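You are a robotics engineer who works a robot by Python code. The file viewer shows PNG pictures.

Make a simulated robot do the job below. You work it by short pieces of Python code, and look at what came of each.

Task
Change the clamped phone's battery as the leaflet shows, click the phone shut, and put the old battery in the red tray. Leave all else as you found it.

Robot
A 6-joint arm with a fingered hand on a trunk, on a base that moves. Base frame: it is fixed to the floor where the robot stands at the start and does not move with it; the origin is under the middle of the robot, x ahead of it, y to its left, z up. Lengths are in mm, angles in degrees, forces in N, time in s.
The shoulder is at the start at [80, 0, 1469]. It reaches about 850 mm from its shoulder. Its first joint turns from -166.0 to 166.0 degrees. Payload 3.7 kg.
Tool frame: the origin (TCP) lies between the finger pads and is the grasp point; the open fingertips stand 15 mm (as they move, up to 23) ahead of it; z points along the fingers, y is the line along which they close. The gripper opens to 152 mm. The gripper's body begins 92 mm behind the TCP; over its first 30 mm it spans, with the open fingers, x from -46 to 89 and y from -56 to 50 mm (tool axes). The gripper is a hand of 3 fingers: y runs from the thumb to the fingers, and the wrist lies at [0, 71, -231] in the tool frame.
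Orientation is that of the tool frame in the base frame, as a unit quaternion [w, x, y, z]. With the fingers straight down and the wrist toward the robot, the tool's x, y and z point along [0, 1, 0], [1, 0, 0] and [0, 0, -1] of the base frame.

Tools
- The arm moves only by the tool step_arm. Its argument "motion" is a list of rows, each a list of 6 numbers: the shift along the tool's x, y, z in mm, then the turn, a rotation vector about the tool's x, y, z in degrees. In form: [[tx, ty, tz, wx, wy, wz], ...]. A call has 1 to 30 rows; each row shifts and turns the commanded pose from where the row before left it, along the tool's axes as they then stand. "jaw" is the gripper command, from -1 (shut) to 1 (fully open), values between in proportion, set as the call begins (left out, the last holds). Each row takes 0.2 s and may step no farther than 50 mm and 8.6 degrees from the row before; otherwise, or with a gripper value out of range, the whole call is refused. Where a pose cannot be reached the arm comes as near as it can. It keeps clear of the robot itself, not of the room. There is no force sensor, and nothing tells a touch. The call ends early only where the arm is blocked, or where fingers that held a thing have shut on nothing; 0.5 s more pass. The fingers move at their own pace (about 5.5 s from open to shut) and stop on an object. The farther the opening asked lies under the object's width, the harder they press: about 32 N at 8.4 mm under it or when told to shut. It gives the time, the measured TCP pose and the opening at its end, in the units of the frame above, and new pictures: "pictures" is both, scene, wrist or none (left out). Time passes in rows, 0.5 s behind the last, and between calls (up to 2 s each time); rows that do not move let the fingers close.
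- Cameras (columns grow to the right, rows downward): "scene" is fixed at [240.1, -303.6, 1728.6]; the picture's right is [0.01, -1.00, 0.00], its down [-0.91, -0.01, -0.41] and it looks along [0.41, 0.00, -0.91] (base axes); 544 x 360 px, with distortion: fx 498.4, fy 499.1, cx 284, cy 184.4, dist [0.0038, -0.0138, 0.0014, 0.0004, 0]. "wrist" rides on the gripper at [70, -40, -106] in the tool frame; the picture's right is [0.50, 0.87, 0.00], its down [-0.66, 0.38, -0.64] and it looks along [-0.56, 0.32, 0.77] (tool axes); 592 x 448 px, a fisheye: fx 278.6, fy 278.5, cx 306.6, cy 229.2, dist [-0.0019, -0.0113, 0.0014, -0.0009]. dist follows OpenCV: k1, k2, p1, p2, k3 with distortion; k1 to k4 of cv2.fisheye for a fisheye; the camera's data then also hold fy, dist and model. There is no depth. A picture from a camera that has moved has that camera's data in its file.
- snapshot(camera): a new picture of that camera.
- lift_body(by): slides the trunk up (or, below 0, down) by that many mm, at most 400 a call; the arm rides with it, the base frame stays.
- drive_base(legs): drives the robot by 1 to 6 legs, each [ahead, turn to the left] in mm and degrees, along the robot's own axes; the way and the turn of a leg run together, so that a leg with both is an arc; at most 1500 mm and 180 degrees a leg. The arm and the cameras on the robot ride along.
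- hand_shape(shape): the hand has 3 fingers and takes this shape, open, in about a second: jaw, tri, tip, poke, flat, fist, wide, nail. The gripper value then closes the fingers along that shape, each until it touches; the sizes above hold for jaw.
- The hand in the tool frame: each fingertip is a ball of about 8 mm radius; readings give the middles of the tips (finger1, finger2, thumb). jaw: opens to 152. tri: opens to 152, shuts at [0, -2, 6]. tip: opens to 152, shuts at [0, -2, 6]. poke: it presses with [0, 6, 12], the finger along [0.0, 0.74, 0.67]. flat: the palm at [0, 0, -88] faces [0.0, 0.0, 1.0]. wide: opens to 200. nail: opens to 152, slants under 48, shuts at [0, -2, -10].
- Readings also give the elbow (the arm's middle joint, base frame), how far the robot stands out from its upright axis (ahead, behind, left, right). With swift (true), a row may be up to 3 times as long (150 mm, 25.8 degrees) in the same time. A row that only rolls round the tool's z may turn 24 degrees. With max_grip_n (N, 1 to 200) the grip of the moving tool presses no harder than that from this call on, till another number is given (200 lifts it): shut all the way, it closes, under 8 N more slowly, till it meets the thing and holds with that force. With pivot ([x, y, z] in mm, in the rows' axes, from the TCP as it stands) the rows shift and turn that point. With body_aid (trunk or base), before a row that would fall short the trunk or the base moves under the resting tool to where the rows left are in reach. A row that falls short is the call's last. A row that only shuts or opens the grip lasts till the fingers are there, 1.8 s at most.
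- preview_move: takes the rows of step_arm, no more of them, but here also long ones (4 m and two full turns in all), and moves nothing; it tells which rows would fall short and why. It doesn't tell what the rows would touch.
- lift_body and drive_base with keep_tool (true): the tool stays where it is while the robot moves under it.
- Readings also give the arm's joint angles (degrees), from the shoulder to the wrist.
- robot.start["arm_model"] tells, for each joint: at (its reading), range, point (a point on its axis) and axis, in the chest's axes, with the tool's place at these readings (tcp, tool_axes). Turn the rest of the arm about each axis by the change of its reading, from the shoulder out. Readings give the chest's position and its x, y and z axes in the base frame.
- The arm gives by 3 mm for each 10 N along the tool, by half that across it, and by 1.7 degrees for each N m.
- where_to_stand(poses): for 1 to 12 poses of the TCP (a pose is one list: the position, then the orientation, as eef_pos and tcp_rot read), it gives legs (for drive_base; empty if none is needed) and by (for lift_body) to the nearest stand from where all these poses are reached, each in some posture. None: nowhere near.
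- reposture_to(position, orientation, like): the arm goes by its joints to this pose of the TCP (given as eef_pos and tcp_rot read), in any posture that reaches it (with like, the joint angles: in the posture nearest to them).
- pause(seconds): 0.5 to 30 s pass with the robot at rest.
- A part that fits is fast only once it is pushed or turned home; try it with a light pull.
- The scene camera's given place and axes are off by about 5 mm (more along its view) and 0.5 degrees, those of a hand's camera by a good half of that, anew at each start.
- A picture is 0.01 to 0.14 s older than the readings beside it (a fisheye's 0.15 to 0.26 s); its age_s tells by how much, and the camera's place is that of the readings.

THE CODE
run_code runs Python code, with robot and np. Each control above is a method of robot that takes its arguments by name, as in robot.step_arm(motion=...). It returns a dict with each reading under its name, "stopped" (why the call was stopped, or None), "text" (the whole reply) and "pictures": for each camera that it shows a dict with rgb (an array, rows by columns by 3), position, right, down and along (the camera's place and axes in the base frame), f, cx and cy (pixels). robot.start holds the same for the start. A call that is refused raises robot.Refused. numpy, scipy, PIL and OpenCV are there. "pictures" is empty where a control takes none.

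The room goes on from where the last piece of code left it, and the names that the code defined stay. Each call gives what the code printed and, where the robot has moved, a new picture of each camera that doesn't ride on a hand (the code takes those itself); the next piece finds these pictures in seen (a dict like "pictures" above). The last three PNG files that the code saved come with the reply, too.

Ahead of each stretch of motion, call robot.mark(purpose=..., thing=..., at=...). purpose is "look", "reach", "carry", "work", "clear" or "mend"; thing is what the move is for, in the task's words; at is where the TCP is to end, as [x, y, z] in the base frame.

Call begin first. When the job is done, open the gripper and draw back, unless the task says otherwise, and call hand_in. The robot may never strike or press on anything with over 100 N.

Request:
begin()

```text
The code runs in /workdir/runs/start0.
time: 0.0
eef_pos: [327.8, -26.2, 799.0]
tcp_rot: [0.0, 0.707, 0.707, 0.001]
grip_width: 152.0
shape: jaw
fingertips: [[73.1, 41.9, 5.4], [-72.5, 42.4, 6.4], [-0.2, -84.0, 5.9]]
joint angles: [4.7, 7.4, 0.0, 66.4, -3.3, -113.7, -5.0]
elbow: [160.9, -6.5, 1134.6]
trunk travel left (down, up): [-830.0, 10.0]
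robot x, y, heading: [-2.5, -0.8, 0.1]
stands out: [452.0, 268.0, 304.0, 304.0]
chest position: [0.6, -1.1, 1470.1]
chest axes: [[1.0, 0.0, 0.0], [0.0, 1.0, 0.0], [0.0, 0.0, 1.0]]
at 0 s; pictures: scene
```

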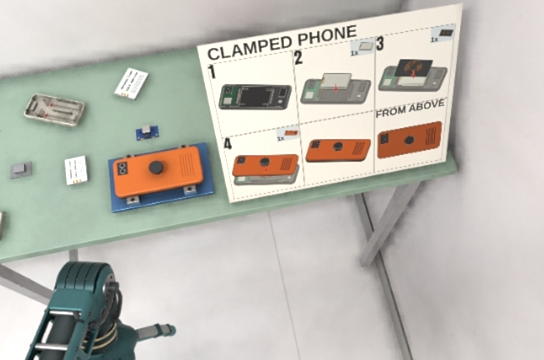

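```python
from PIL import Image
import cv2, json
print({k:v for k,v in robot.start.items() if k not in('pictures',)})
s=robot.snapshot(camera='scene'); p=s['pictures']['scene']
print({k:v for k,v in p.items() if k!='rgb'})
def save(rgb,name,box=None,z=3):
    im=Image.fromarray(rgb)
    if box: im=im.crop(box)
    im=im.resize((int(im.width*z),int(im.height*z)),Image.BICUBIC); im.save(name)
save(p['rgb'],'a.png',(185,0,475,210),5)
save(p['rgb'],'b.png',(0,50,240,250),5)
w=robot.snapshot(camera='wrist')['pictures']['wrist']
print({k:v for k,v in w.items() if k!='rgb'})
save(w['rgb'],'c.png',None,2)
```

```text
{'stopped': None, 'text': 'time: 0.0\neef_pos: [327.8, -26.2, 799.0]\ntcp_rot: [0.0, 0.707, 0.707, 0.001]\ngrip_width: 152.0\nshape: jaw\nfingertips: [[73.1, 41.9, 5.4], [-72.5, 42.4, 6.4], [-0.2, -84.0, 5.9]]\njoint angles: [4.7, 7.4, 0.0, 66.4, -3.3, -113.7, -5.0]\nelbow: [160.9, -6.5, 1134.6]\ntrunk travel left (down, up): [-830.0, 10.0]\nrobot x, y, heading: [-2.5, -0.8, 0.1]\nstands out: [452.0, 268.0, 304.0, 304.0]\nchest position: [0.6, -1.1, 1470.1]\nchest axes: [[1.0, 0.0, 0.0], [0.0, 1.0, 0.0], [0.0, 0.0, 1.0]]', 'time': 0.0, 'eef_pos': [327.8, -26.2, 799.0], 'tcp_rot': [0.0, 0.707, 0.707, 0.001], 'grip_width': 152.0, 'shape': 'jaw', 'fingertips': [[73.1, 41.9, 5.4], [-72.5, 42.4, 6.4], [-0.2, -84.0, 5.9]], 'joint angles': [4.7, 7.4, 0.0, 66.4, -3.3, -113.7, -5.0], 'elbow': [160.9, -6.5, 1134.6], 'trunk travel left (down, up)': [-830.0, 10.0], 'robot x, y, heading': [-2.5, -0.8, 0.1], 'stands out': [452.0, 268.0, 304.0, 304.0], 'chest position': [0.6, -1.1, 1470.1], 'chest axes': [[1.0, 0.0, 0.0], [0.0, 1.0, 0.0], [0.0, 0.0, 1.0]], 'arm_model': {'at': [4.75, 7.38, 0.0, 66.41, -3.34, -113.65, -4.99], 'range': [[-164.0, 164.0], [-66.0, 124.0], [0.0, 0.0], [2.0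, 147.0], [-164.0, 164.0], [-115.0, 55.0], [-172.0, 172.0]], 'point': [[80.0, 0.0, 98.3], [80.0, 0.0, 0.1], [93.1, -1.1, -101.5], [158.3, -6.5, -333.9], [228.7, -12.3, -391.0], [399.0, -26.5, -440.6], [354.0, -26.5, -494.3]], 'axis': [[0.0, 0.0, -1.0], [-0.0827, -0.9966, 0.0], [0.0, 0.0, 0.0], [-0.0827, -0.9966, 0.0], [0.9569, -0.0795, -0.2792], [-0.0664, -0.9962, 0.0559], [-0.6428, -0.0001, -0.7661]], 'slides': [False, False, False, False, False, False, False], 'tcp': [328.3, -26.5, -671.2], 'tool_axes': [[-0.0002, 1.0, 0.0], [1.0, 0.0002, 0.0], [0.0, 0.0, -1.0]]}}
{'position': array([ 240.1, -303.6, 1728.6]), 'right': array([ 0.0061, -1.    ,  0.    ]), 'down': array([-0.9121, -0.0056, -0.4099]), 'along': array([ 0.4099,  0.0025, -0.9121]), 'f': 498.4, 'cx': 284.0, 'cy': 184.4, 'fy': 499.1, 'dist': array([ 0.0038, -0.0138,  0.0014,  0.0004,  0.    ]), 'model': 'radial', 'age_s': 0.109}
{'position': array([288.9,  42.3, 903.9]), 'right': array([8.656e-01, 5.006e-01, 4.000e-04]), 'down': array([ 0.3829, -0.6624,  0.6439]), 'along': array([ 0.3227, -0.5572, -0.7651]), 'f': 278.6, 'cx': 306.6, 'cy': 229.2, 'fy': 278.5, 'dist': array([-0.0019, -0.0113,  0.0014, -0.0009]), 'model': 'fisheye', 'age_s': 0.16}
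at 0 s; pictures: a.png, b.png, c.png
```

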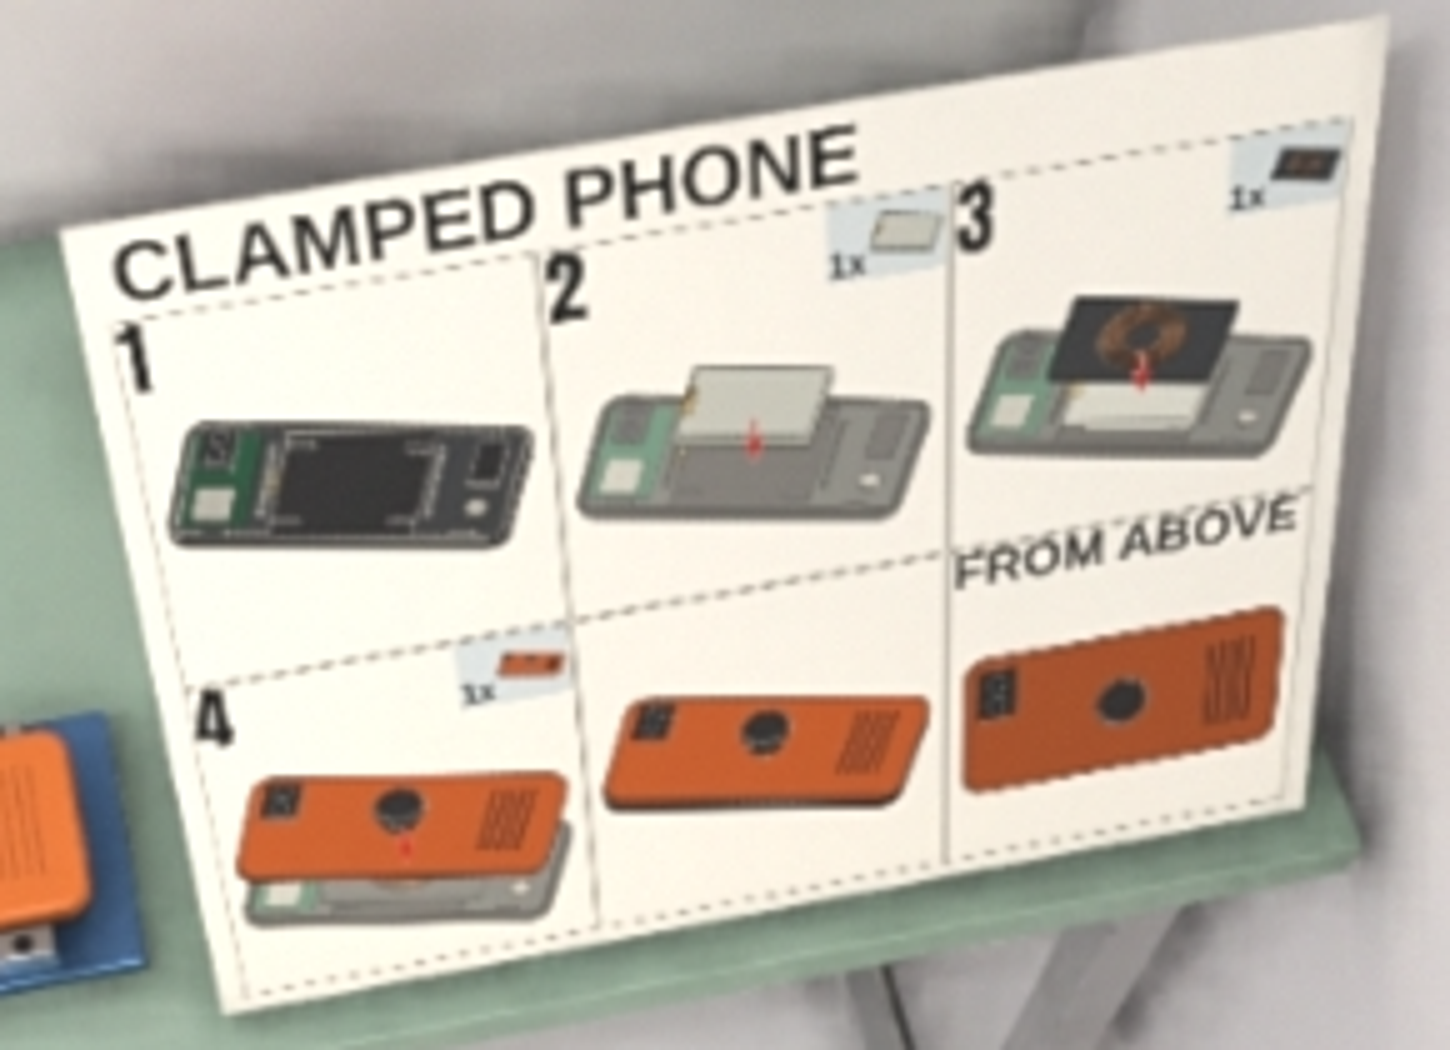

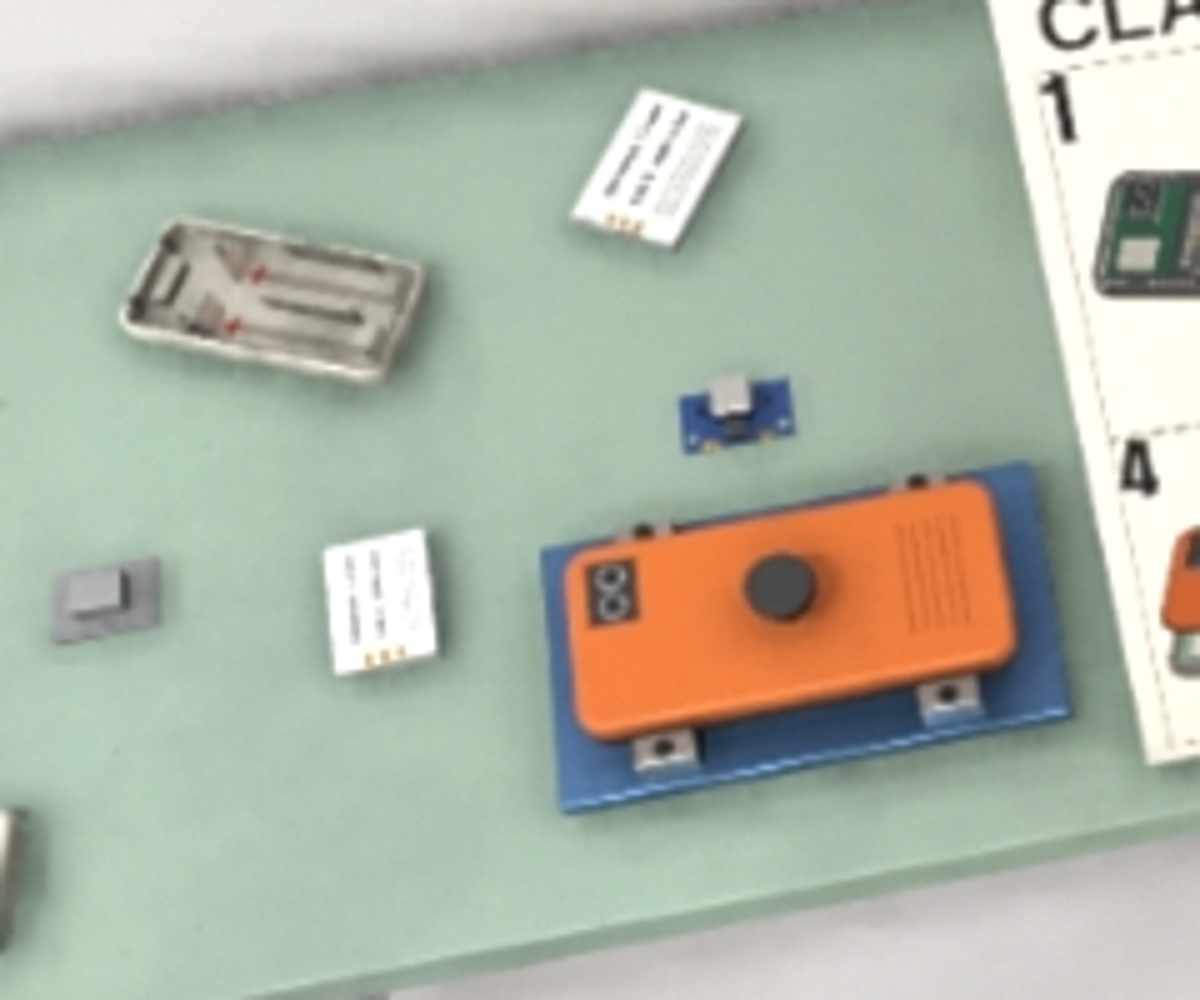

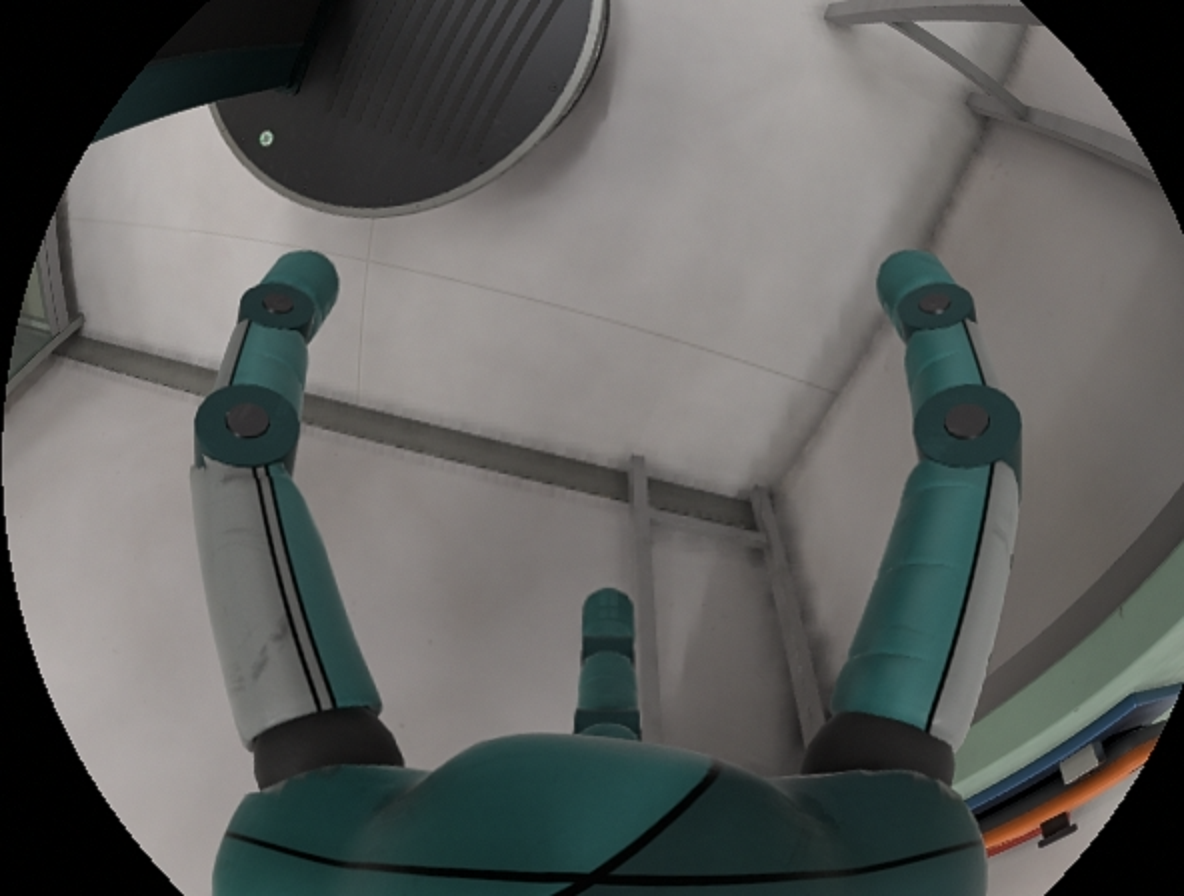

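```python
from scipy.spatial.transform import Rotation as Rot
def Kof(p): return np.array([[p['f'],0,p['cx']],[0,p.get('fy',p['f']),p['cy']],[0,0,1.]])
def Rof(p):
    M=np.array([p['right'],p['down'],p['along']],float).T
    u,_,vt=np.linalg.svd(M); return u@vt
def ray(p,uv):
    uv=np.array(uv,float)
    if p['model']=='fisheye':
        x=(uv[0]-p['cx'])/p['f']; y=(uv[1]-p['cy'])/p['fy']; td=np.hypot(x,y); k=p['dist']; t=td
        for _ in range(30): t=td/(1+k[0]*t**2+k[1]*t**4+k[2]*t**6+k[3]*t**8)
        d=np.array([np.sin(t)*x/max(td,1e-9),np.sin(t)*y/max(td,1e-9),np.cos(t)])
    else:
        n=cv2.undistortPoints(uv.reshape(1,1,2),Kof(p),np.array(p['dist'],float)).ravel(); d=np.array([n[0],n[1],1]); d/=np.linalg.norm(d)
    return np.array(p['position'],float),Rof(p)@d
def proj(p,X):
    X=np.atleast_2d(np.array(X,float)); c=(X-p['position'])@Rof(p)
    if p['model']=='fisheye':
        r=np.hypot(c[:,0],c[:,1]); t=np.arctan2(r,c[:,2]); k=p['dist']; td=t*(1+k[0]*t**2+k[1]*t**4+k[2]*t**6+k[3]*t**8)
        return np.stack([p['cx']+p['f']*td*c[:,0]/np.maximum(r,1e-9),p['cy']+p['fy']*td*c[:,1]/np.maximum(r,1e-9)],1)
    x=c[:,0]/c[:,2];y=c[:,1]/c[:,2];k1,k2,p1,p2,k3=p['dist'];r2=x*x+y*y;g=1+k1*r2+k2*r2**2+k3*r2**3
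    return np.stack([p['cx']+p['f']*(x*g+2*p1*x*y+p2*(r2+2*x*x)),p['cy']+p['fy']*(y*g+p1*(r2+2*y*y)+2*p2*x*y)],1)
def onz(p,uv,z):
    o,d=ray(p,uv); return o+d*(z-o[2])/d[2]
def tri(obs):
    A=np.zeros((3,3));b=np.zeros(3);rs=[ray(p,uv) for p,uv in obs]
    for o,d in rs: M=np.eye(3)-np.outer(d,d);A+=M;b+=M@o
    X=np.linalg.solve(A,b); return X,[round(float(np.linalg.norm(np.cross(X-o,d))),2) for o,d in rs]
def avgsnap(cam,n=6):
    ps=[robot.snapshot(camera=cam)['pictures'][cam] for _ in range(n)]
    q=dict(ps[-1]); q['rgb']=np.mean([a['rgb'].astype(float) for a in ps],0).round().astype(np.uint8); return q
np.set_printoptions(precision=2,suppress=True)
S0=avgsnap('scene'); W0=avgsnap('wrist')
save(W0['rgb'],'a.png',(460,300,592,448),7)
print(tri([(S0,(156,117+50)),(W0,(528.5,418))]))
save(S0['rgb'],'b.png',(290,30,460,130),8)
save(S0['rgb'],'c.png',(205,60,305,130),10)
print(robot.snapshot(camera='scene')['text'])
```

```text
(array([642.55, -69.64, 903.14]), [4.76, 4.76])
taken
at 0 s; pictures: a.png, b.png, c.png
```

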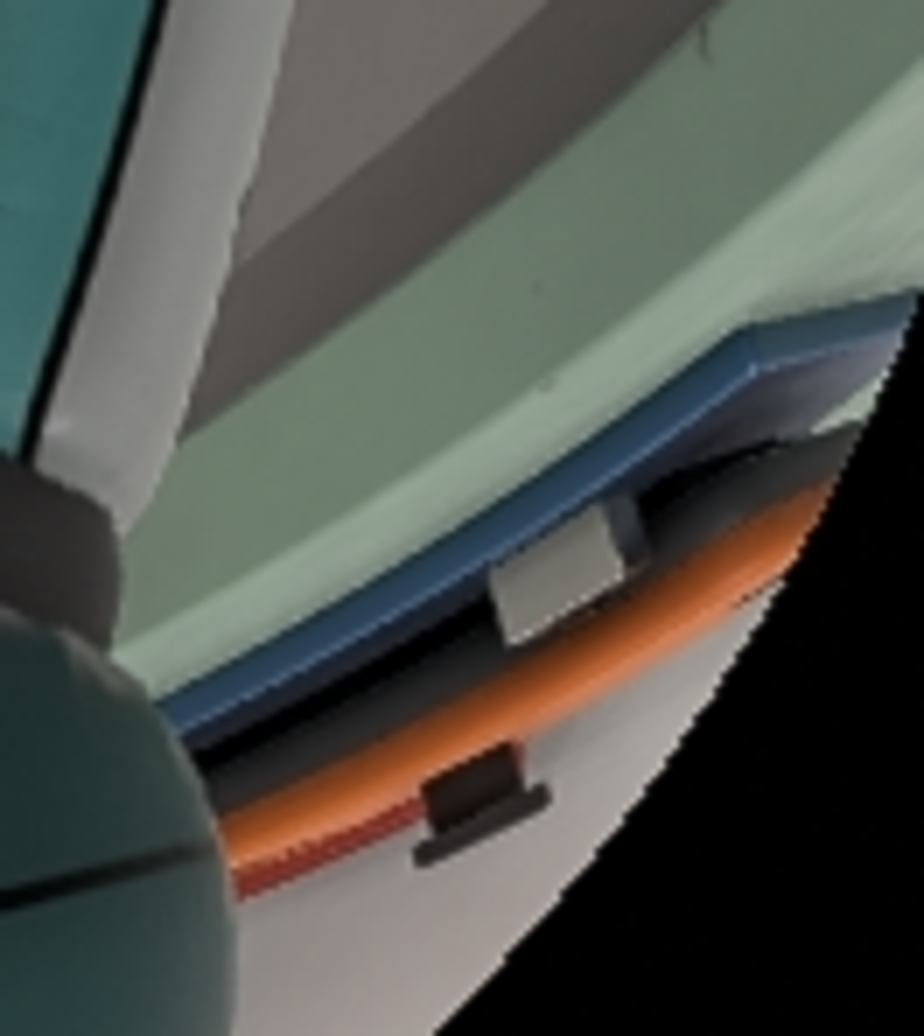

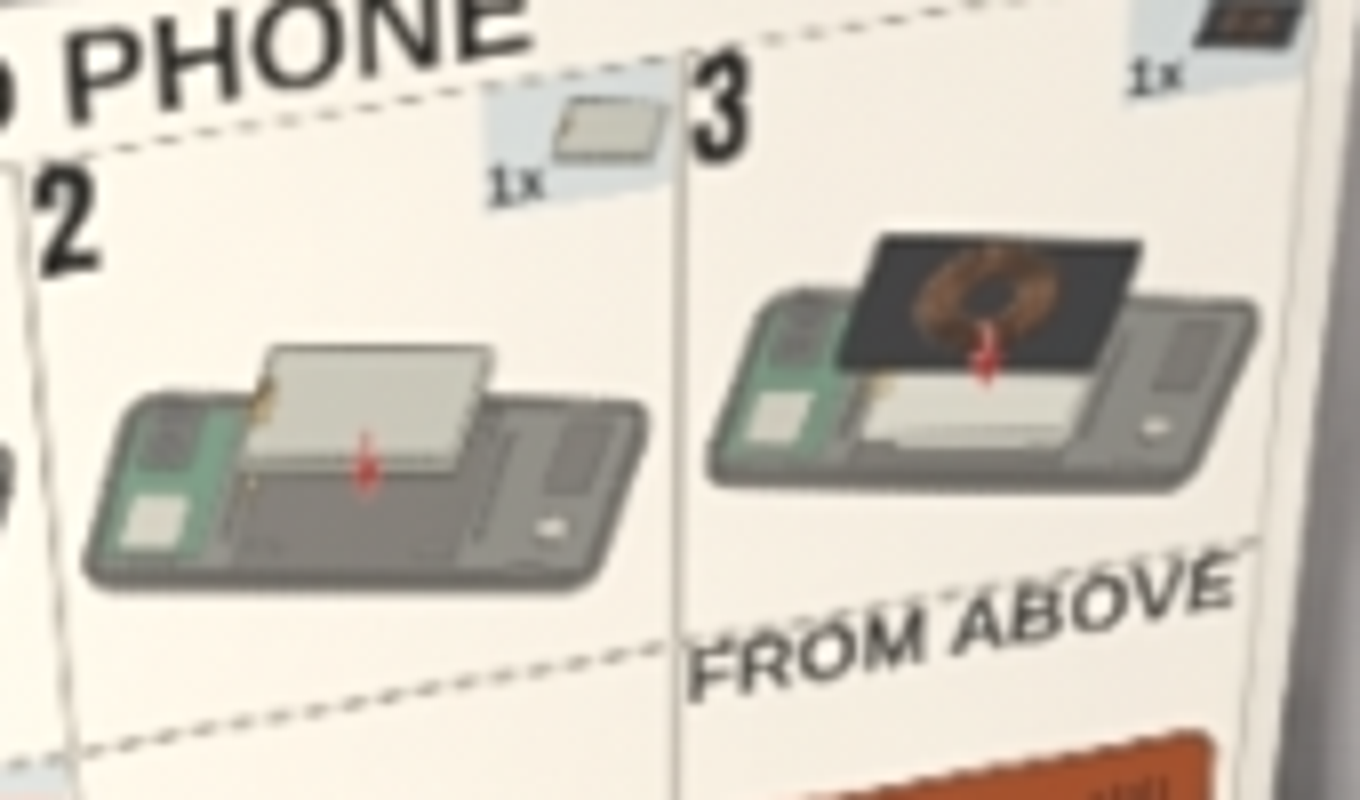

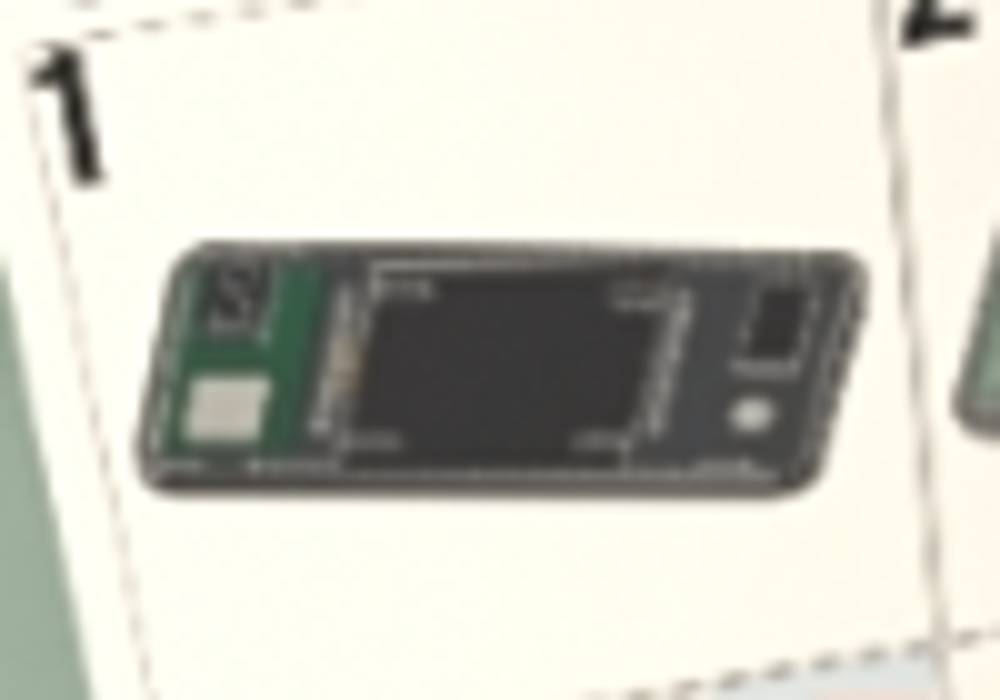

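```python
def zz(X,Y,box,z): return (box[0]+X/z-0.5, box[1]+Y/z-0.5)
bs=(0,50); bw=(460,300)
print('plate corner bottom',tri([(S0,zz(563,814,bs,5)),(W0,zz(750,325,bw,7))]))
print('plate corner top',tri([(S0,zz(562,806,bs,5)),(W0,zz(757,370,bw,7))]))
print('knob top',tri([(S0,zz(779,585,bs,5)),(W0,zz(487,835,bw,7))]))
print('clamp',tri([(S0,zz(636,768,bs,5)),(W0,zz(625,578,bw,7))]),tri([(S0,zz(697,758,bs,5)),(W0,zz(510,645,bw,7))]))
for q in [(235,900),(420,815),(525,750),(520,740)]:
    o,d=ray(W0,zz(*q,bw,7)); print(q,np.degrees(np.arctan2(d[1],d[0])),[ (o+d*(x-o[0])/d[0]).round() for x in (750,850,950)], proj(S0,[o+d*(x-o[0])/d[0] for x in (750,850,950)]).round().tolist())
for nm,q in dict(b1=[(324,547),(424,528),(438,652),(336,674)],b2=[(645,88),(744,113),(674,246),(570,215)],tab=[(0,150),(980,5),(230,990),(1200,805)],leaf=[(1148,765)],usb=[(735,415)],chip=[(105,600)]).items():
    print(nm,[onz(S0,zz(*a,bs,5),860).round(0)[:2] for a in q])
print('cover',[onz(S0,zz(*a,bs,5),888).round(0)[:2] for a in [(560,550),(990,475),(1020,660),(580,740)]])
print('leaf',[onz(S0,a,860).round() for a in [(230,203),(446,162)]])
for a in [(196.5,45.5),(462.5,3)]:
    print([onz(S0,a,z).round() for z in (1000,1050,1100,1150)])
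```

```text
plate corner bottom (array([569.61,  12.48, 860.37]), [5.95, 5.95])
plate corner top (array([570.5 ,  11.03, 866.28]), [6.04, 6.04])
knob top (array([642.73, -68.94, 904.57]), [5.05, 5.05])
clamp (array([580.02, -18.42, 880.03]), [5.57, 5.57]) (array([584.43, -39.25, 879.22]), [4.9, 4.9])
(235, 900) -25.04589099009967 [array([ 750., -173.,  891.]), array([ 850., -220.,  888.]), array([ 950., -267.,  885.])] [[219.0, 122.0], [245.0, 80.0], [269.0, 42.0]]
(420, 815) -19.77289453432006 [array([ 750., -123.,  890.]), array([ 850., -159.,  887.]), array([ 950., -195.,  884.])] [[193.0, 122.0], [215.0, 81.0], [235.0, 43.0]]
(525, 750) -16.640496511697368 [array([750., -96., 887.]), array([ 850., -125.,  884.]), array([ 950., -155.,  880.])] [[179.0, 122.0], [199.0, 81.0], [217.0, 44.0]]
(520, 740) -16.700736986636905 [array([750., -96., 884.]), array([ 850., -126.,  880.]), array([ 950., -156.,  876.])] [[180.0, 123.0], [199.0, 82.0], [217.0, 45.0]]
b1 [array([683., 129.]), array([691.,  91.]), array([638.,  77.]), array([628., 114.])]
b2 [array([903.,  33.]), array([890., -11.]), array([823.,  10.]), array([838.,  56.])]
tab [array([870., 302.]), array([ 948., -107.]), array([503., 129.]), array([ 577., -218.])]
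leaf [array([ 593., -198.])]
usb [array([743., -25.])]
chip [array([659., 210.])]
cover [array([668.,  25.]), array([ 701., -135.]), array([ 623., -152.]), array([590.,   7.])]
leaf [array([ 592., -200.,  860.]), array([ 680., -617.,  860.])]
[array([ 845., -139., 1000.]), array([ 804., -151., 1050.]), array([ 762., -162., 1100.]), array([ 721., -173., 1150.])]
[array([ 951., -641., 1000.]), array([ 902., -618., 1050.]), array([ 853., -595., 1100.]), array([ 804., -572., 1150.])]
at 0 s; pictures: none, as the robot has not moved
```

```python
from scipy.optimize import least_squares
AM=robot.start['arm_model']
def fk(q,chest=np.array([0.6,-1.1,1470.1]),Rc=np.eye(3),pts=False):
    T=np.eye(4); P=[]
    for i in range(7):
        a=np.array(AM['axis'][i]); p=np.array(AM['point'][i])
        P.append(T[:3,:3]@p+T[:3,3])
        if np.linalg.norm(a)<0.5: continue
        R=Rot.from_rotvec(a/np.linalg.norm(a)*np.radians(q[i]-AM['at'][i])).as_matrix()
        M=np.eye(4);M[:3,:3]=R;M[:3,3]=p-R@p; T=T@M
    pos=T[:3,:3]@np.array(AM['tcp'])+T[:3,3]; R=T[:3,:3]@np.array(AM['tool_axes']).T
    if pts: return [Rc@x+chest for x in P]
    return Rc@pos+chest,Rc@R
def Rdown(h):  # h: heading of the tool's y
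    h=np.radians(h); y=np.array([np.cos(h),np.sin(h),0]); z=np.array([0,0,-1.]); return np.array([np.cross(y,z),y,z]).T
idx=[0,1,3,4,5,6]
lo=np.array([AM['range'][i][0] for i in idx]);hi=np.array([AM['range'][i][1] for i in idx])
def ik(pos,R,q0,chest,Rc=np.eye(3)):
    def full(x): q=np.zeros(7);q[idx]=x;return q
    def res(x):
        p,r=fk(full(x),chest,Rc); return np.r_[p-pos,200*Rot.from_matrix(r@R.T).as_rotvec()]
    s=least_squares(res,np.clip(np.array(q0)[idx],lo+.01,hi-.01),bounds=(lo,hi)); return full(s.x),np.linalg.norm(s.fun)
q0=np.array(robot.start['joint angles'])
for bx in (150,220,280):
  for dz in (0,-80):
    ch=np.array([bx,0,1470.+dz]); print('base',bx,dz)
    for nm,pos,hs in [('phone',(645,-65,880),(12,192)),('above',(645,-65,980),(12,192)),('b1',(660,103,870),(102,282)),('b2',(863,22,870),(64,244)),('tray',(885,-185,890),(60,102,150))]:
        for h in hs:
            best=None
            for qi in (q0,[0,30,0,50,0,-30,170],[0,30,0,50,0,-30,-170],[0,30,0,50,40,-80,90],[0,30,0,50,-40,-80,-90]):
                q,e=ik(np.array(pos,float),Rdown(h),qi,ch)
                if best is None or e<best[1]-0.1: best=(q,e)
            print('  ',nm,h,best[0].round(0),round(best[1],1))
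```

```text
base 150 0
   phone 12 [   6.   44.    0.   23.  -12. -105.  -17.] 0.0
   phone 192 [ 13.  10.   0.  82.  19. -56. 149.] 0.0
   above 12 [   6.   61.    0.    2.  -12. -109.  -17.] 33.7
   above 192 [ 13.  11.   0. 102.  16. -76. 156.] 0.0
   b1 102 [-23.  30.   0.  47. -39. -87. -74.] 0.0
   b1 282 [ -4.  29.   0.  49.  40. -86.  76.] 0.0
   b2 64 [ -6.  52.   0.  13. -33. -70. -44.] 110.1
   b2 244 [  3.  50.   0.  13.  51. -44.  81.] 76.3
   tray 60 [ 12.  54.   0.  13. -39. -62. -53.] 125.1
   tray 102 [ 12.  52.   0.  13. -51. -42. -81.] 99.6
   tray 150 [  15.   51.    0.   13.  -31.  -16. -138.] 79.8
base 150 -80
   phone 12 [   6.   60.    0.    2.  -12. -106.  -17.] 27.6
   phone 192 [ 13.  10.   0.  98.  17. -72. 155.] 0.0
   above 12 [   7.   68.    0.    2.  -13. -115.  -21.] 61.5
   above 192 [ 13.  16.   0. 113.  16. -92. 161.] 0.0
   b1 102 [ -23.   27.    0.   71.  -40. -102.  -87.] 0.0
   b1 282 [  -4.   26.    0.   72.   40. -101.   89.] 0.0
   b2 64 [ -7.  59.   0.  13. -33. -79. -48.] 82.0
   b2 244 [  3.  57.   0.  13.  45. -53.  90.] 44.5
   tray 60 [ 11.  60.   0.  13. -38. -71. -58.] 98.0
   tray 102 [ 11.  59.   0.  13. -45. -50. -89.] 69.6
   tray 150 [  14.   58.    0.   13.  -21.  -26. -149.] 47.2
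base 220 0
   phone 12 [   7.   28.    0.   48.  -14. -115.  -22.] 26.0
   phone 192 [ 16.  -2.   0.  96.  21. -59. 147.] 0.0
   above 12 [   7.   58.    0.    2.  -13. -114.  -18.] 72.5
   above 192 [ 16.   0.   0. 115.  18. -80. 154.] 0.0
   b1 102 [-26.  16.   0.  71. -39. -97. -77.] 0.0
   b1 282 [ -5.  14.   0.  73.  40. -92.  83.] 0.0
   b2 64 [ -7.  50.   0.  13. -32. -76. -44.] 67.3
   b2 244 [  4.  48.   0.  13.  49. -50.  83.] 31.4
   tray 60 [ 12.  53.   0.  13. -39. -68. -56.] 80.8
   tray 102 [ 12.  51.   0.  13. -49. -47. -85.] 53.6
   tray 150 [  16.   50.    0.   13.  -24.  -21. -147.] 32.3
base 220 -80
   phone 12 [   7.   56.    0.    2.  -12. -111.  -18.] 65.8
   phone 192 [ 16.  -1.   0. 112.  18. -75. 153.] 0.0
   above 12 [   9.   63.    0.    2.  -14. -115.  -25.] 110.9
   above 192 [ 16.   7.   0. 127.  18. -97. 160.] 0.0
   b1 102 [ -26.   15.    0.   89.  -42. -110.  -88.] 0.0
   b1 282 [  -5.   14.    0.   91.   42. -106.   95.] 0.0
   b2 64 [ -8.  57.   0.  13. -32. -87. -49.] 39.2
   b2 244 [  4.  55.   0.  16.  43. -61.  93.] 0.0
   tray 60 [ 12.  60.   0.  13. -38. -78. -61.] 53.9
   tray 102 [ 12.  58.   0.  13. -43. -57. -94.] 24.1
   tray 150 [  16.   58.    0.   13.  -17.  -33. -155.] 0.4
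base 280 0
   phone 12 [  10.    6.    0.   81.  -16. -115.  -27.] 46.1
   phone 192 [ 20. -11.   0. 105.  23. -60. 142.] 0.0
   above 12 [   8.   54.    0.    2.  -14. -115.  -20.] 105.3
   above 192 [ 20.  -9.   0. 125.  20. -81. 151.] 0.0
   b1 102 [ -31.    6.    0.   84.  -38. -102.  -75.] 0.0
   b1 282 [ -6.   3.   0.  88.  40. -94.  86.] 0.0
   b2 64 [ -9.  49.   0.  13. -32. -82. -45.] 32.7
   b2 244 [  5.  39.   0.  30.  43. -61.  92.] 0.0
   tray 60 [ 13.  51.   0.  13. -39. -72. -58.] 44.9
   tray 102 [ 13.  50.   0.  13. -47. -51. -88.] 16.4
   tray 150 [  18.   41.    0.   32.  -14.  -34. -159.] 0.0
base 280 -80
   phone 12 [  12.   -6.    0.  107.  -17. -115.  -34.] 95.6
   phone 192 [ 20. -10.   0. 122.  21. -77. 149.] 0.0
   above 12 [  14.  -14.    0.  131.  -19. -115.  -40.] 145.4
   above 192 [  20.   -2.    0.  138.   20. -100.  158.] 0.0
   b1 102 [ -31.    6.    0.  101.  -42. -115.  -87.] 2.0
   b1 282 [  -6.    4.    0.  105.   42. -108.   98.] 0.0
   b2 64 [ -9.  56.   0.  13. -32. -93. -50.] 4.1
   b2 244 [  5.  32.   0.  62.  38. -80. 109.] 0.0
   tray 60 [ 13.  58.   0.  13. -38. -83. -64.] 17.8
   tray 102 [  13.   44.    0.   42.  -38.  -72. -107.] 0.0
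   tray 150 [  18.   35.    0.   61.   -9.  -57. -166.] 0.0
at 0 s; pictures: none, as the robot has not moved
```

```python
CAMP=np.array([70,-40,-106.])
R0=Rot.from_quat(np.roll(robot.start['tcp_rot'],-1)).as_matrix(); P0=np.array(robot.start['eef_pos'])
print('cam in tool',R0.T@(W0['position']-P0)); CAMR=R0.T@Rof(W0); print(CAMR)
def simcam(pos,R):
    c=dict(W0); c['position']=pos+R@CAMP; M=R@CAMR; c['right'],c['down'],c['along']=M.T; return c
T=dict(tray=(880,-190,870),phone=(643,-69,890),b1=(660,103,862),b2=(863,22,862),left=(600,350,860))
for q in ([-5,10,0,95,0,-105,0],[-8,8,0,100,5,-108,10],[-12,8,0,105,5,-110,15],[-15,5,0,110,5,-110,10]):
    p,R=fk(np.array(q,float)); c=simcam(p,R)
    print(q,p.round(),R[:,2],c['position'].round(),{k:proj(c,v)[0].round().tolist() for k,v in T.items()})
```

```text
cam in tool [  68.65  -38.75 -104.86]
[[ 0.5  -0.66 -0.56]
 [ 0.87  0.38  0.32]
 [ 0.   -0.64  0.76]]
[-5, 10, 0, 95, 0, -105, 0] [529.  38. 952.] [ 0.64  0.06 -0.77] [ 424.   99. 1007.] {'tray': [329.0, 261.0], 'phone': [285.0, 241.0], 'b1': [377.0, 98.0], 'b2': [396.0, 179.0], 'left': [488.0, -85.0]}
[-8, 8, 0, 100, 5, -108, 10] [510.  64. 962.] [ 0.63  0.06 -0.77] [ 413.  130. 1024.] {'tray': [346.0, 263.0], 'phone': [296.0, 250.0], 'b1': [365.0, 112.0], 'b2': [400.0, 179.0], 'left': [447.0, -89.0]}
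[-12, 8, 0, 105, 5, -110, 15] [511.  87. 989.] [ 0.67  0.06 -0.74] [ 412.  154. 1048.] {'tray': [328.0, 255.0], 'phone': [273.0, 244.0], 'b1': [330.0, 113.0], 'b2': [376.0, 173.0], 'left': [405.0, -89.0]}
[-15, 5, 0, 110, 5, -110, 10] [493. 114. 998.] [ 0.68  0.15 -0.71] [ 383.  166. 1053.] {'tray': [297.0, 274.0], 'phone': [248.0, 262.0], 'b1': [306.0, 144.0], 'b2': [344.0, 198.0], 'left': [395.0, -44.0]}
at 0 s; pictures: none, as the robot has not moved
```

```python
from scipy.spatial.transform import Slerp
from scipy.interpolate import PchipInterpolator
class St: pass
st=St(); st.p=P0.copy(); st.R=Rdown(0); st.r=robot.start
def meas(r): return np.array(r['eef_pos']),Rot.from_quat(np.roll(r['tcp_rot'],-1)).as_matrix()
def rows_from(poses,p=None,R=None):
    p=st.p if p is None else p; R=st.R if R is None else R; rows=[]
    for p1,R1 in poses:
        rows.append(list(map(float,np.r_[R.T@(p1-p),np.degrees(Rot.from_matrix(R.T@R1).as_rotvec())]))); p,R=p1,R1
    return rows
def resample(dense,v=35,w=7.5,ease=True):
    P=np.array([d[0] for d in dense]); Rs=Rot.from_matrix([d[1] for d in dense])
    v=np.broadcast_to(v,(len(P),))[1:]
    ds=np.maximum(np.linalg.norm(np.diff(P,axis=0),axis=1)/v,np.degrees((Rs[:-1].inv()*Rs[1:]).magnitude())/w)+1e-9
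    s=np.r_[0,np.cumsum(ds)]; L=s[-1]
    n=int(np.ceil(L+(1 if ease and L>1.2 else 0))); wts=np.ones(n)
    if ease and n>2: wts[0]=wts[-1]=0.5
    t=np.minimum(np.cumsum(wts)/wts.sum()*L,L); sl=Slerp(s,Rs)
    return [(np.array([np.interp(x,s,P[:,k]) for k in range(3)]),sl(x).as_matrix()) for x in t]
def report(r):
    st.r=r; p,R=meas(r)
    print('t',r['time'],'stop',r['stopped'],'| pos',p,'err',(p-st.p).round(1),'roterr(base)',np.degrees(Rot.from_matrix(R@st.R.T).as_rotvec()).round(2),'w',r['grip_width'],'tips',r['fingertips'],'q',r['joint angles'],'chest',r['chest position'])
def go(poses,**kw):
    rows=rows_from(poses); assert len(rows)<=30,len(rows)
    r=robot.step_arm(motion=rows,**kw); st.p,st.R=poses[-1][0].copy(),poses[-1][1].copy(); report(r)
    if r['stopped']: print(r['text'])
    return r
def prev(poses): print(robot.preview_move(motion=rows_from(poses))['text'])
q1=np.array([-3,0,0,117,3,-109,10.])
qs=np.array(AM['at']); off=P0-fk(qs)[0]
dense=[(fk(qs+(q1-qs)*t)[0]+off,fk(qs+(q1-qs)*t)[1]) for t in np.linspace(0,1,60)]
poses=resample(dense)
print([a[0].round().tolist() for a in poses]); prev(poses)
robot.mark(purpose='reach',thing="the phone's cover",at=poses[-1][0].round().tolist())
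r=go(poses)
W1=avgsnap('wrist'); W1['r']=r; save(W1['rgb'],'a.png',None,2.5)
```

```text
[[343.0, -25.0, 807.0], [372.0, -22.0, 826.0], [398.0, -17.0, 848.0], [422.0, -12.0, 872.0], [442.0, -6.0, 900.0], [459.0, 0.0, 929.0], [472.0, 7.0, 960.0], [482.0, 14.0, 993.0], [486.0, 18.0, 1009.0]]
every row is in reach
fingertips at the last pose, as now bent (base frame): [[526.0, 85.0, 1040.0], [512.0, -60.0, 1030.0], [435.0, 27.0, 942.0]]
t 2.3 stop None | pos [ 488.2   14.7 1007.3] err [ 2.1 -3.2 -1.7] roterr(base) [-0.15  0.18 -0.  ] w 152.0 tips [[73.1, 41.9, 5.4], [-72.5, 42.4, 6.4], [-0.2, -84.0, 5.9]] q [-2.7, 0.3, 0.0, 116.5, 2.8, -109.1, 9.7] chest [0.5, -1.0, 1470.1]
at 2 s; pictures: scene, a.png
```

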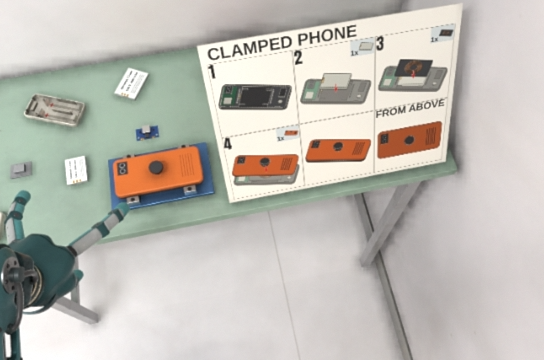

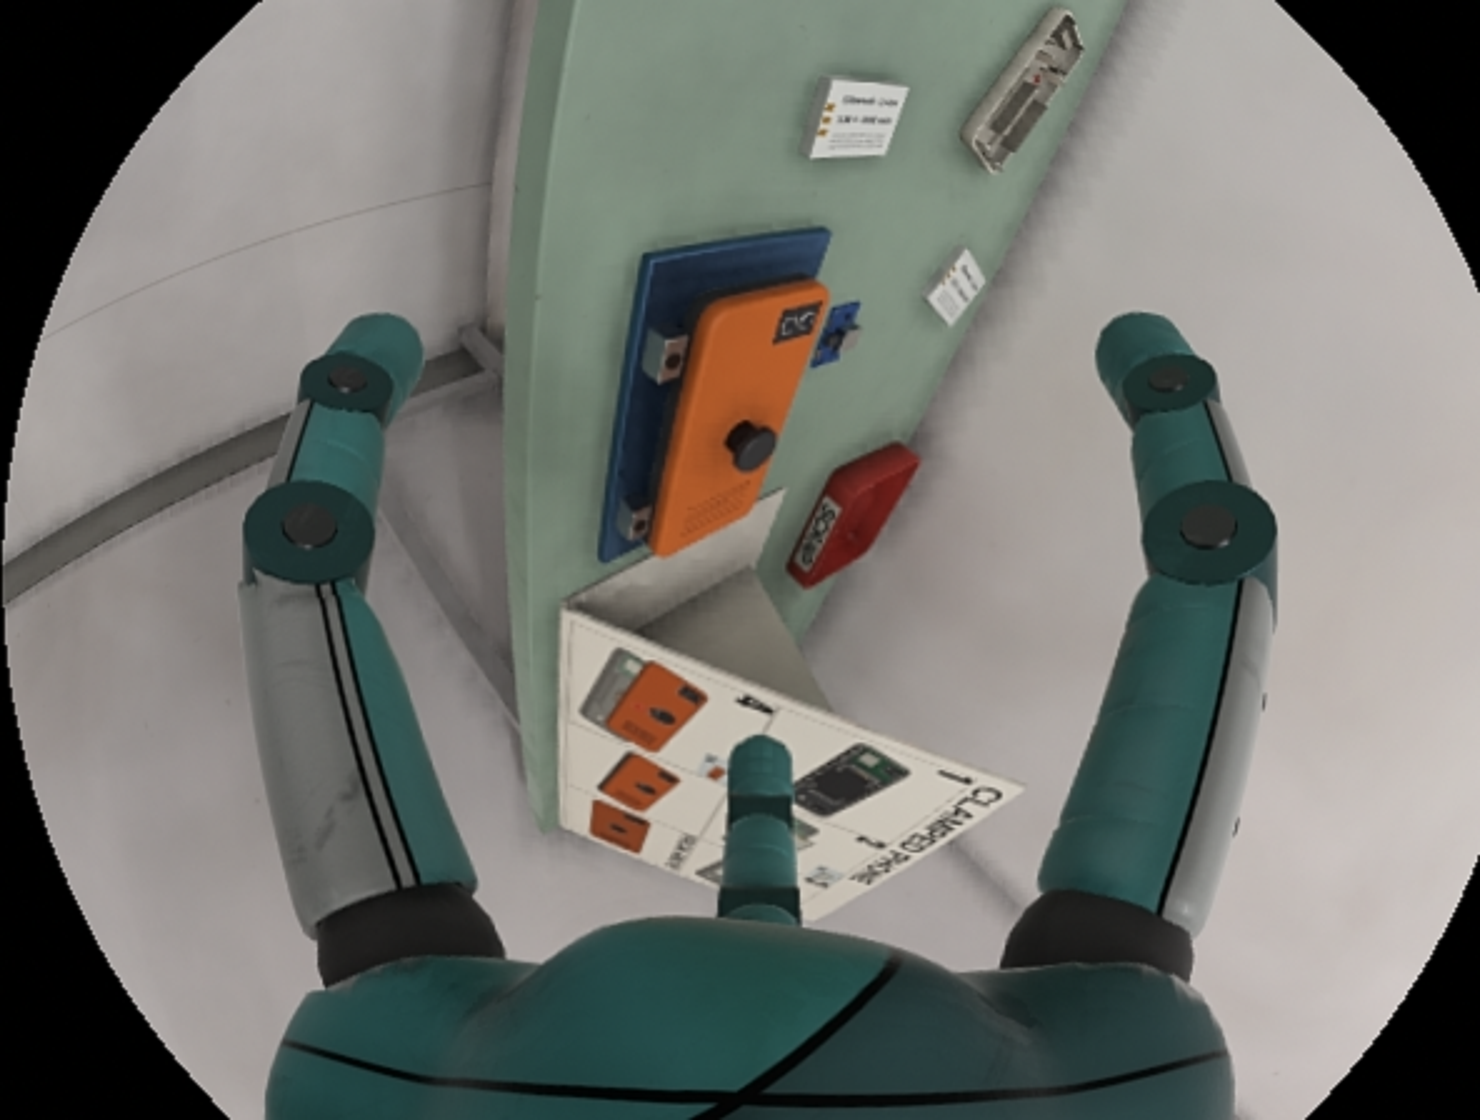

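```python
print(r['text'])
p,R=meas(r); print('cam in tool',R.T@(W1['position']-p), np.degrees(Rot.from_matrix(R.T@Rof(W1)@CAMR.T).as_rotvec()), W1['position'])
def grid(rgb,name,box,z,step=10,marks=None,gamma=1.0):
    a=(255*(rgb/255.)**gamma).astype(np.uint8)
    im=np.array(Image.fromarray(a).crop(box).resize((int((box[2]-box[0])*z),int((box[3]-box[1])*z)),Image.BICUBIC))
    for u in range(-(-box[0]//step)*step,box[2],step):
        X=int((u+0.5-box[0])*z); cv2.line(im,(X,0),(X,8),(255,255,0),1); cv2.putText(im,str(u),(X-12,20),0,0.4,(255,255,0),1)
    for v in range(-(-box[1]//step)*step,box[3],step):
        Y=int((v+0.5-box[1])*z); cv2.line(im,(0,Y),(8,Y),(255,255,0),1); cv2.putText(im,str(v),(10,Y+4),0,0.4,(255,255,0),1)
    if marks is not None:
        for k,m in enumerate(marks):
            m=np.atleast_2d(m); pts=((m+0.5-np.array(box[:2]))*z); col=[(255,0,255),(0,255,255),(255,255,0),(0,255,0),(255,0,0)][k%5]
            if len(m)==1: cv2.drawMarker(im,tuple(int(x) for x in pts[0]),col,cv2.MARKER_CROSS,12,1)
            else: cv2.polylines(im,[(pts*16).astype(np.int32)],False,col,1,cv2.LINE_AA,4)
    Image.fromarray(im).save(name)
grid(W1['rgb'],'a.png',(220,80,380,250),7)
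grid(W1['rgb'],'b.png',(305,15,405,140),9)
grid(W1['rgb'],'c.png',(300,280,420,360),10,gamma=0.7)
```

```text
time: 2.3
eef_pos: [488.2, 14.7, 1007.3]
tcp_rot: [0.276, 0.687, 0.605, 0.292]
grip_width: 152.0
shape: jaw
fingertips: [[73.1, 41.9, 5.4], [-72.5, 42.4, 6.4], [-0.2, -84.0, 5.9]]
joint angles: [-2.7, 0.3, 0.0, 116.5, 2.8, -109.1, 9.7]
elbow: [118.8, -2.7, 1127.5]
joints allow a turn about the tool's z of: [150.0, -180.0]
trunk travel left (down, up): [-830.0, 10.0]
robot x, y, heading: [-2.5, -0.8, 0.1]
stands out: [542.0, 268.0, 304.0, 304.0]
chest position: [0.5, -1.0, 1470.1]
chest axes: [[1.0, 0.0, 0.0001], [0.0, 1.0, -0.0001], [-0.0001, 0.0001, 1.0]]
cam in tool [  69.83  -39.42 -104.87] [-0.07 -0.03  0.12] [ 391.4   91.3 1054.1]
at 2 s; pictures: a.png, b.png, c.png
```

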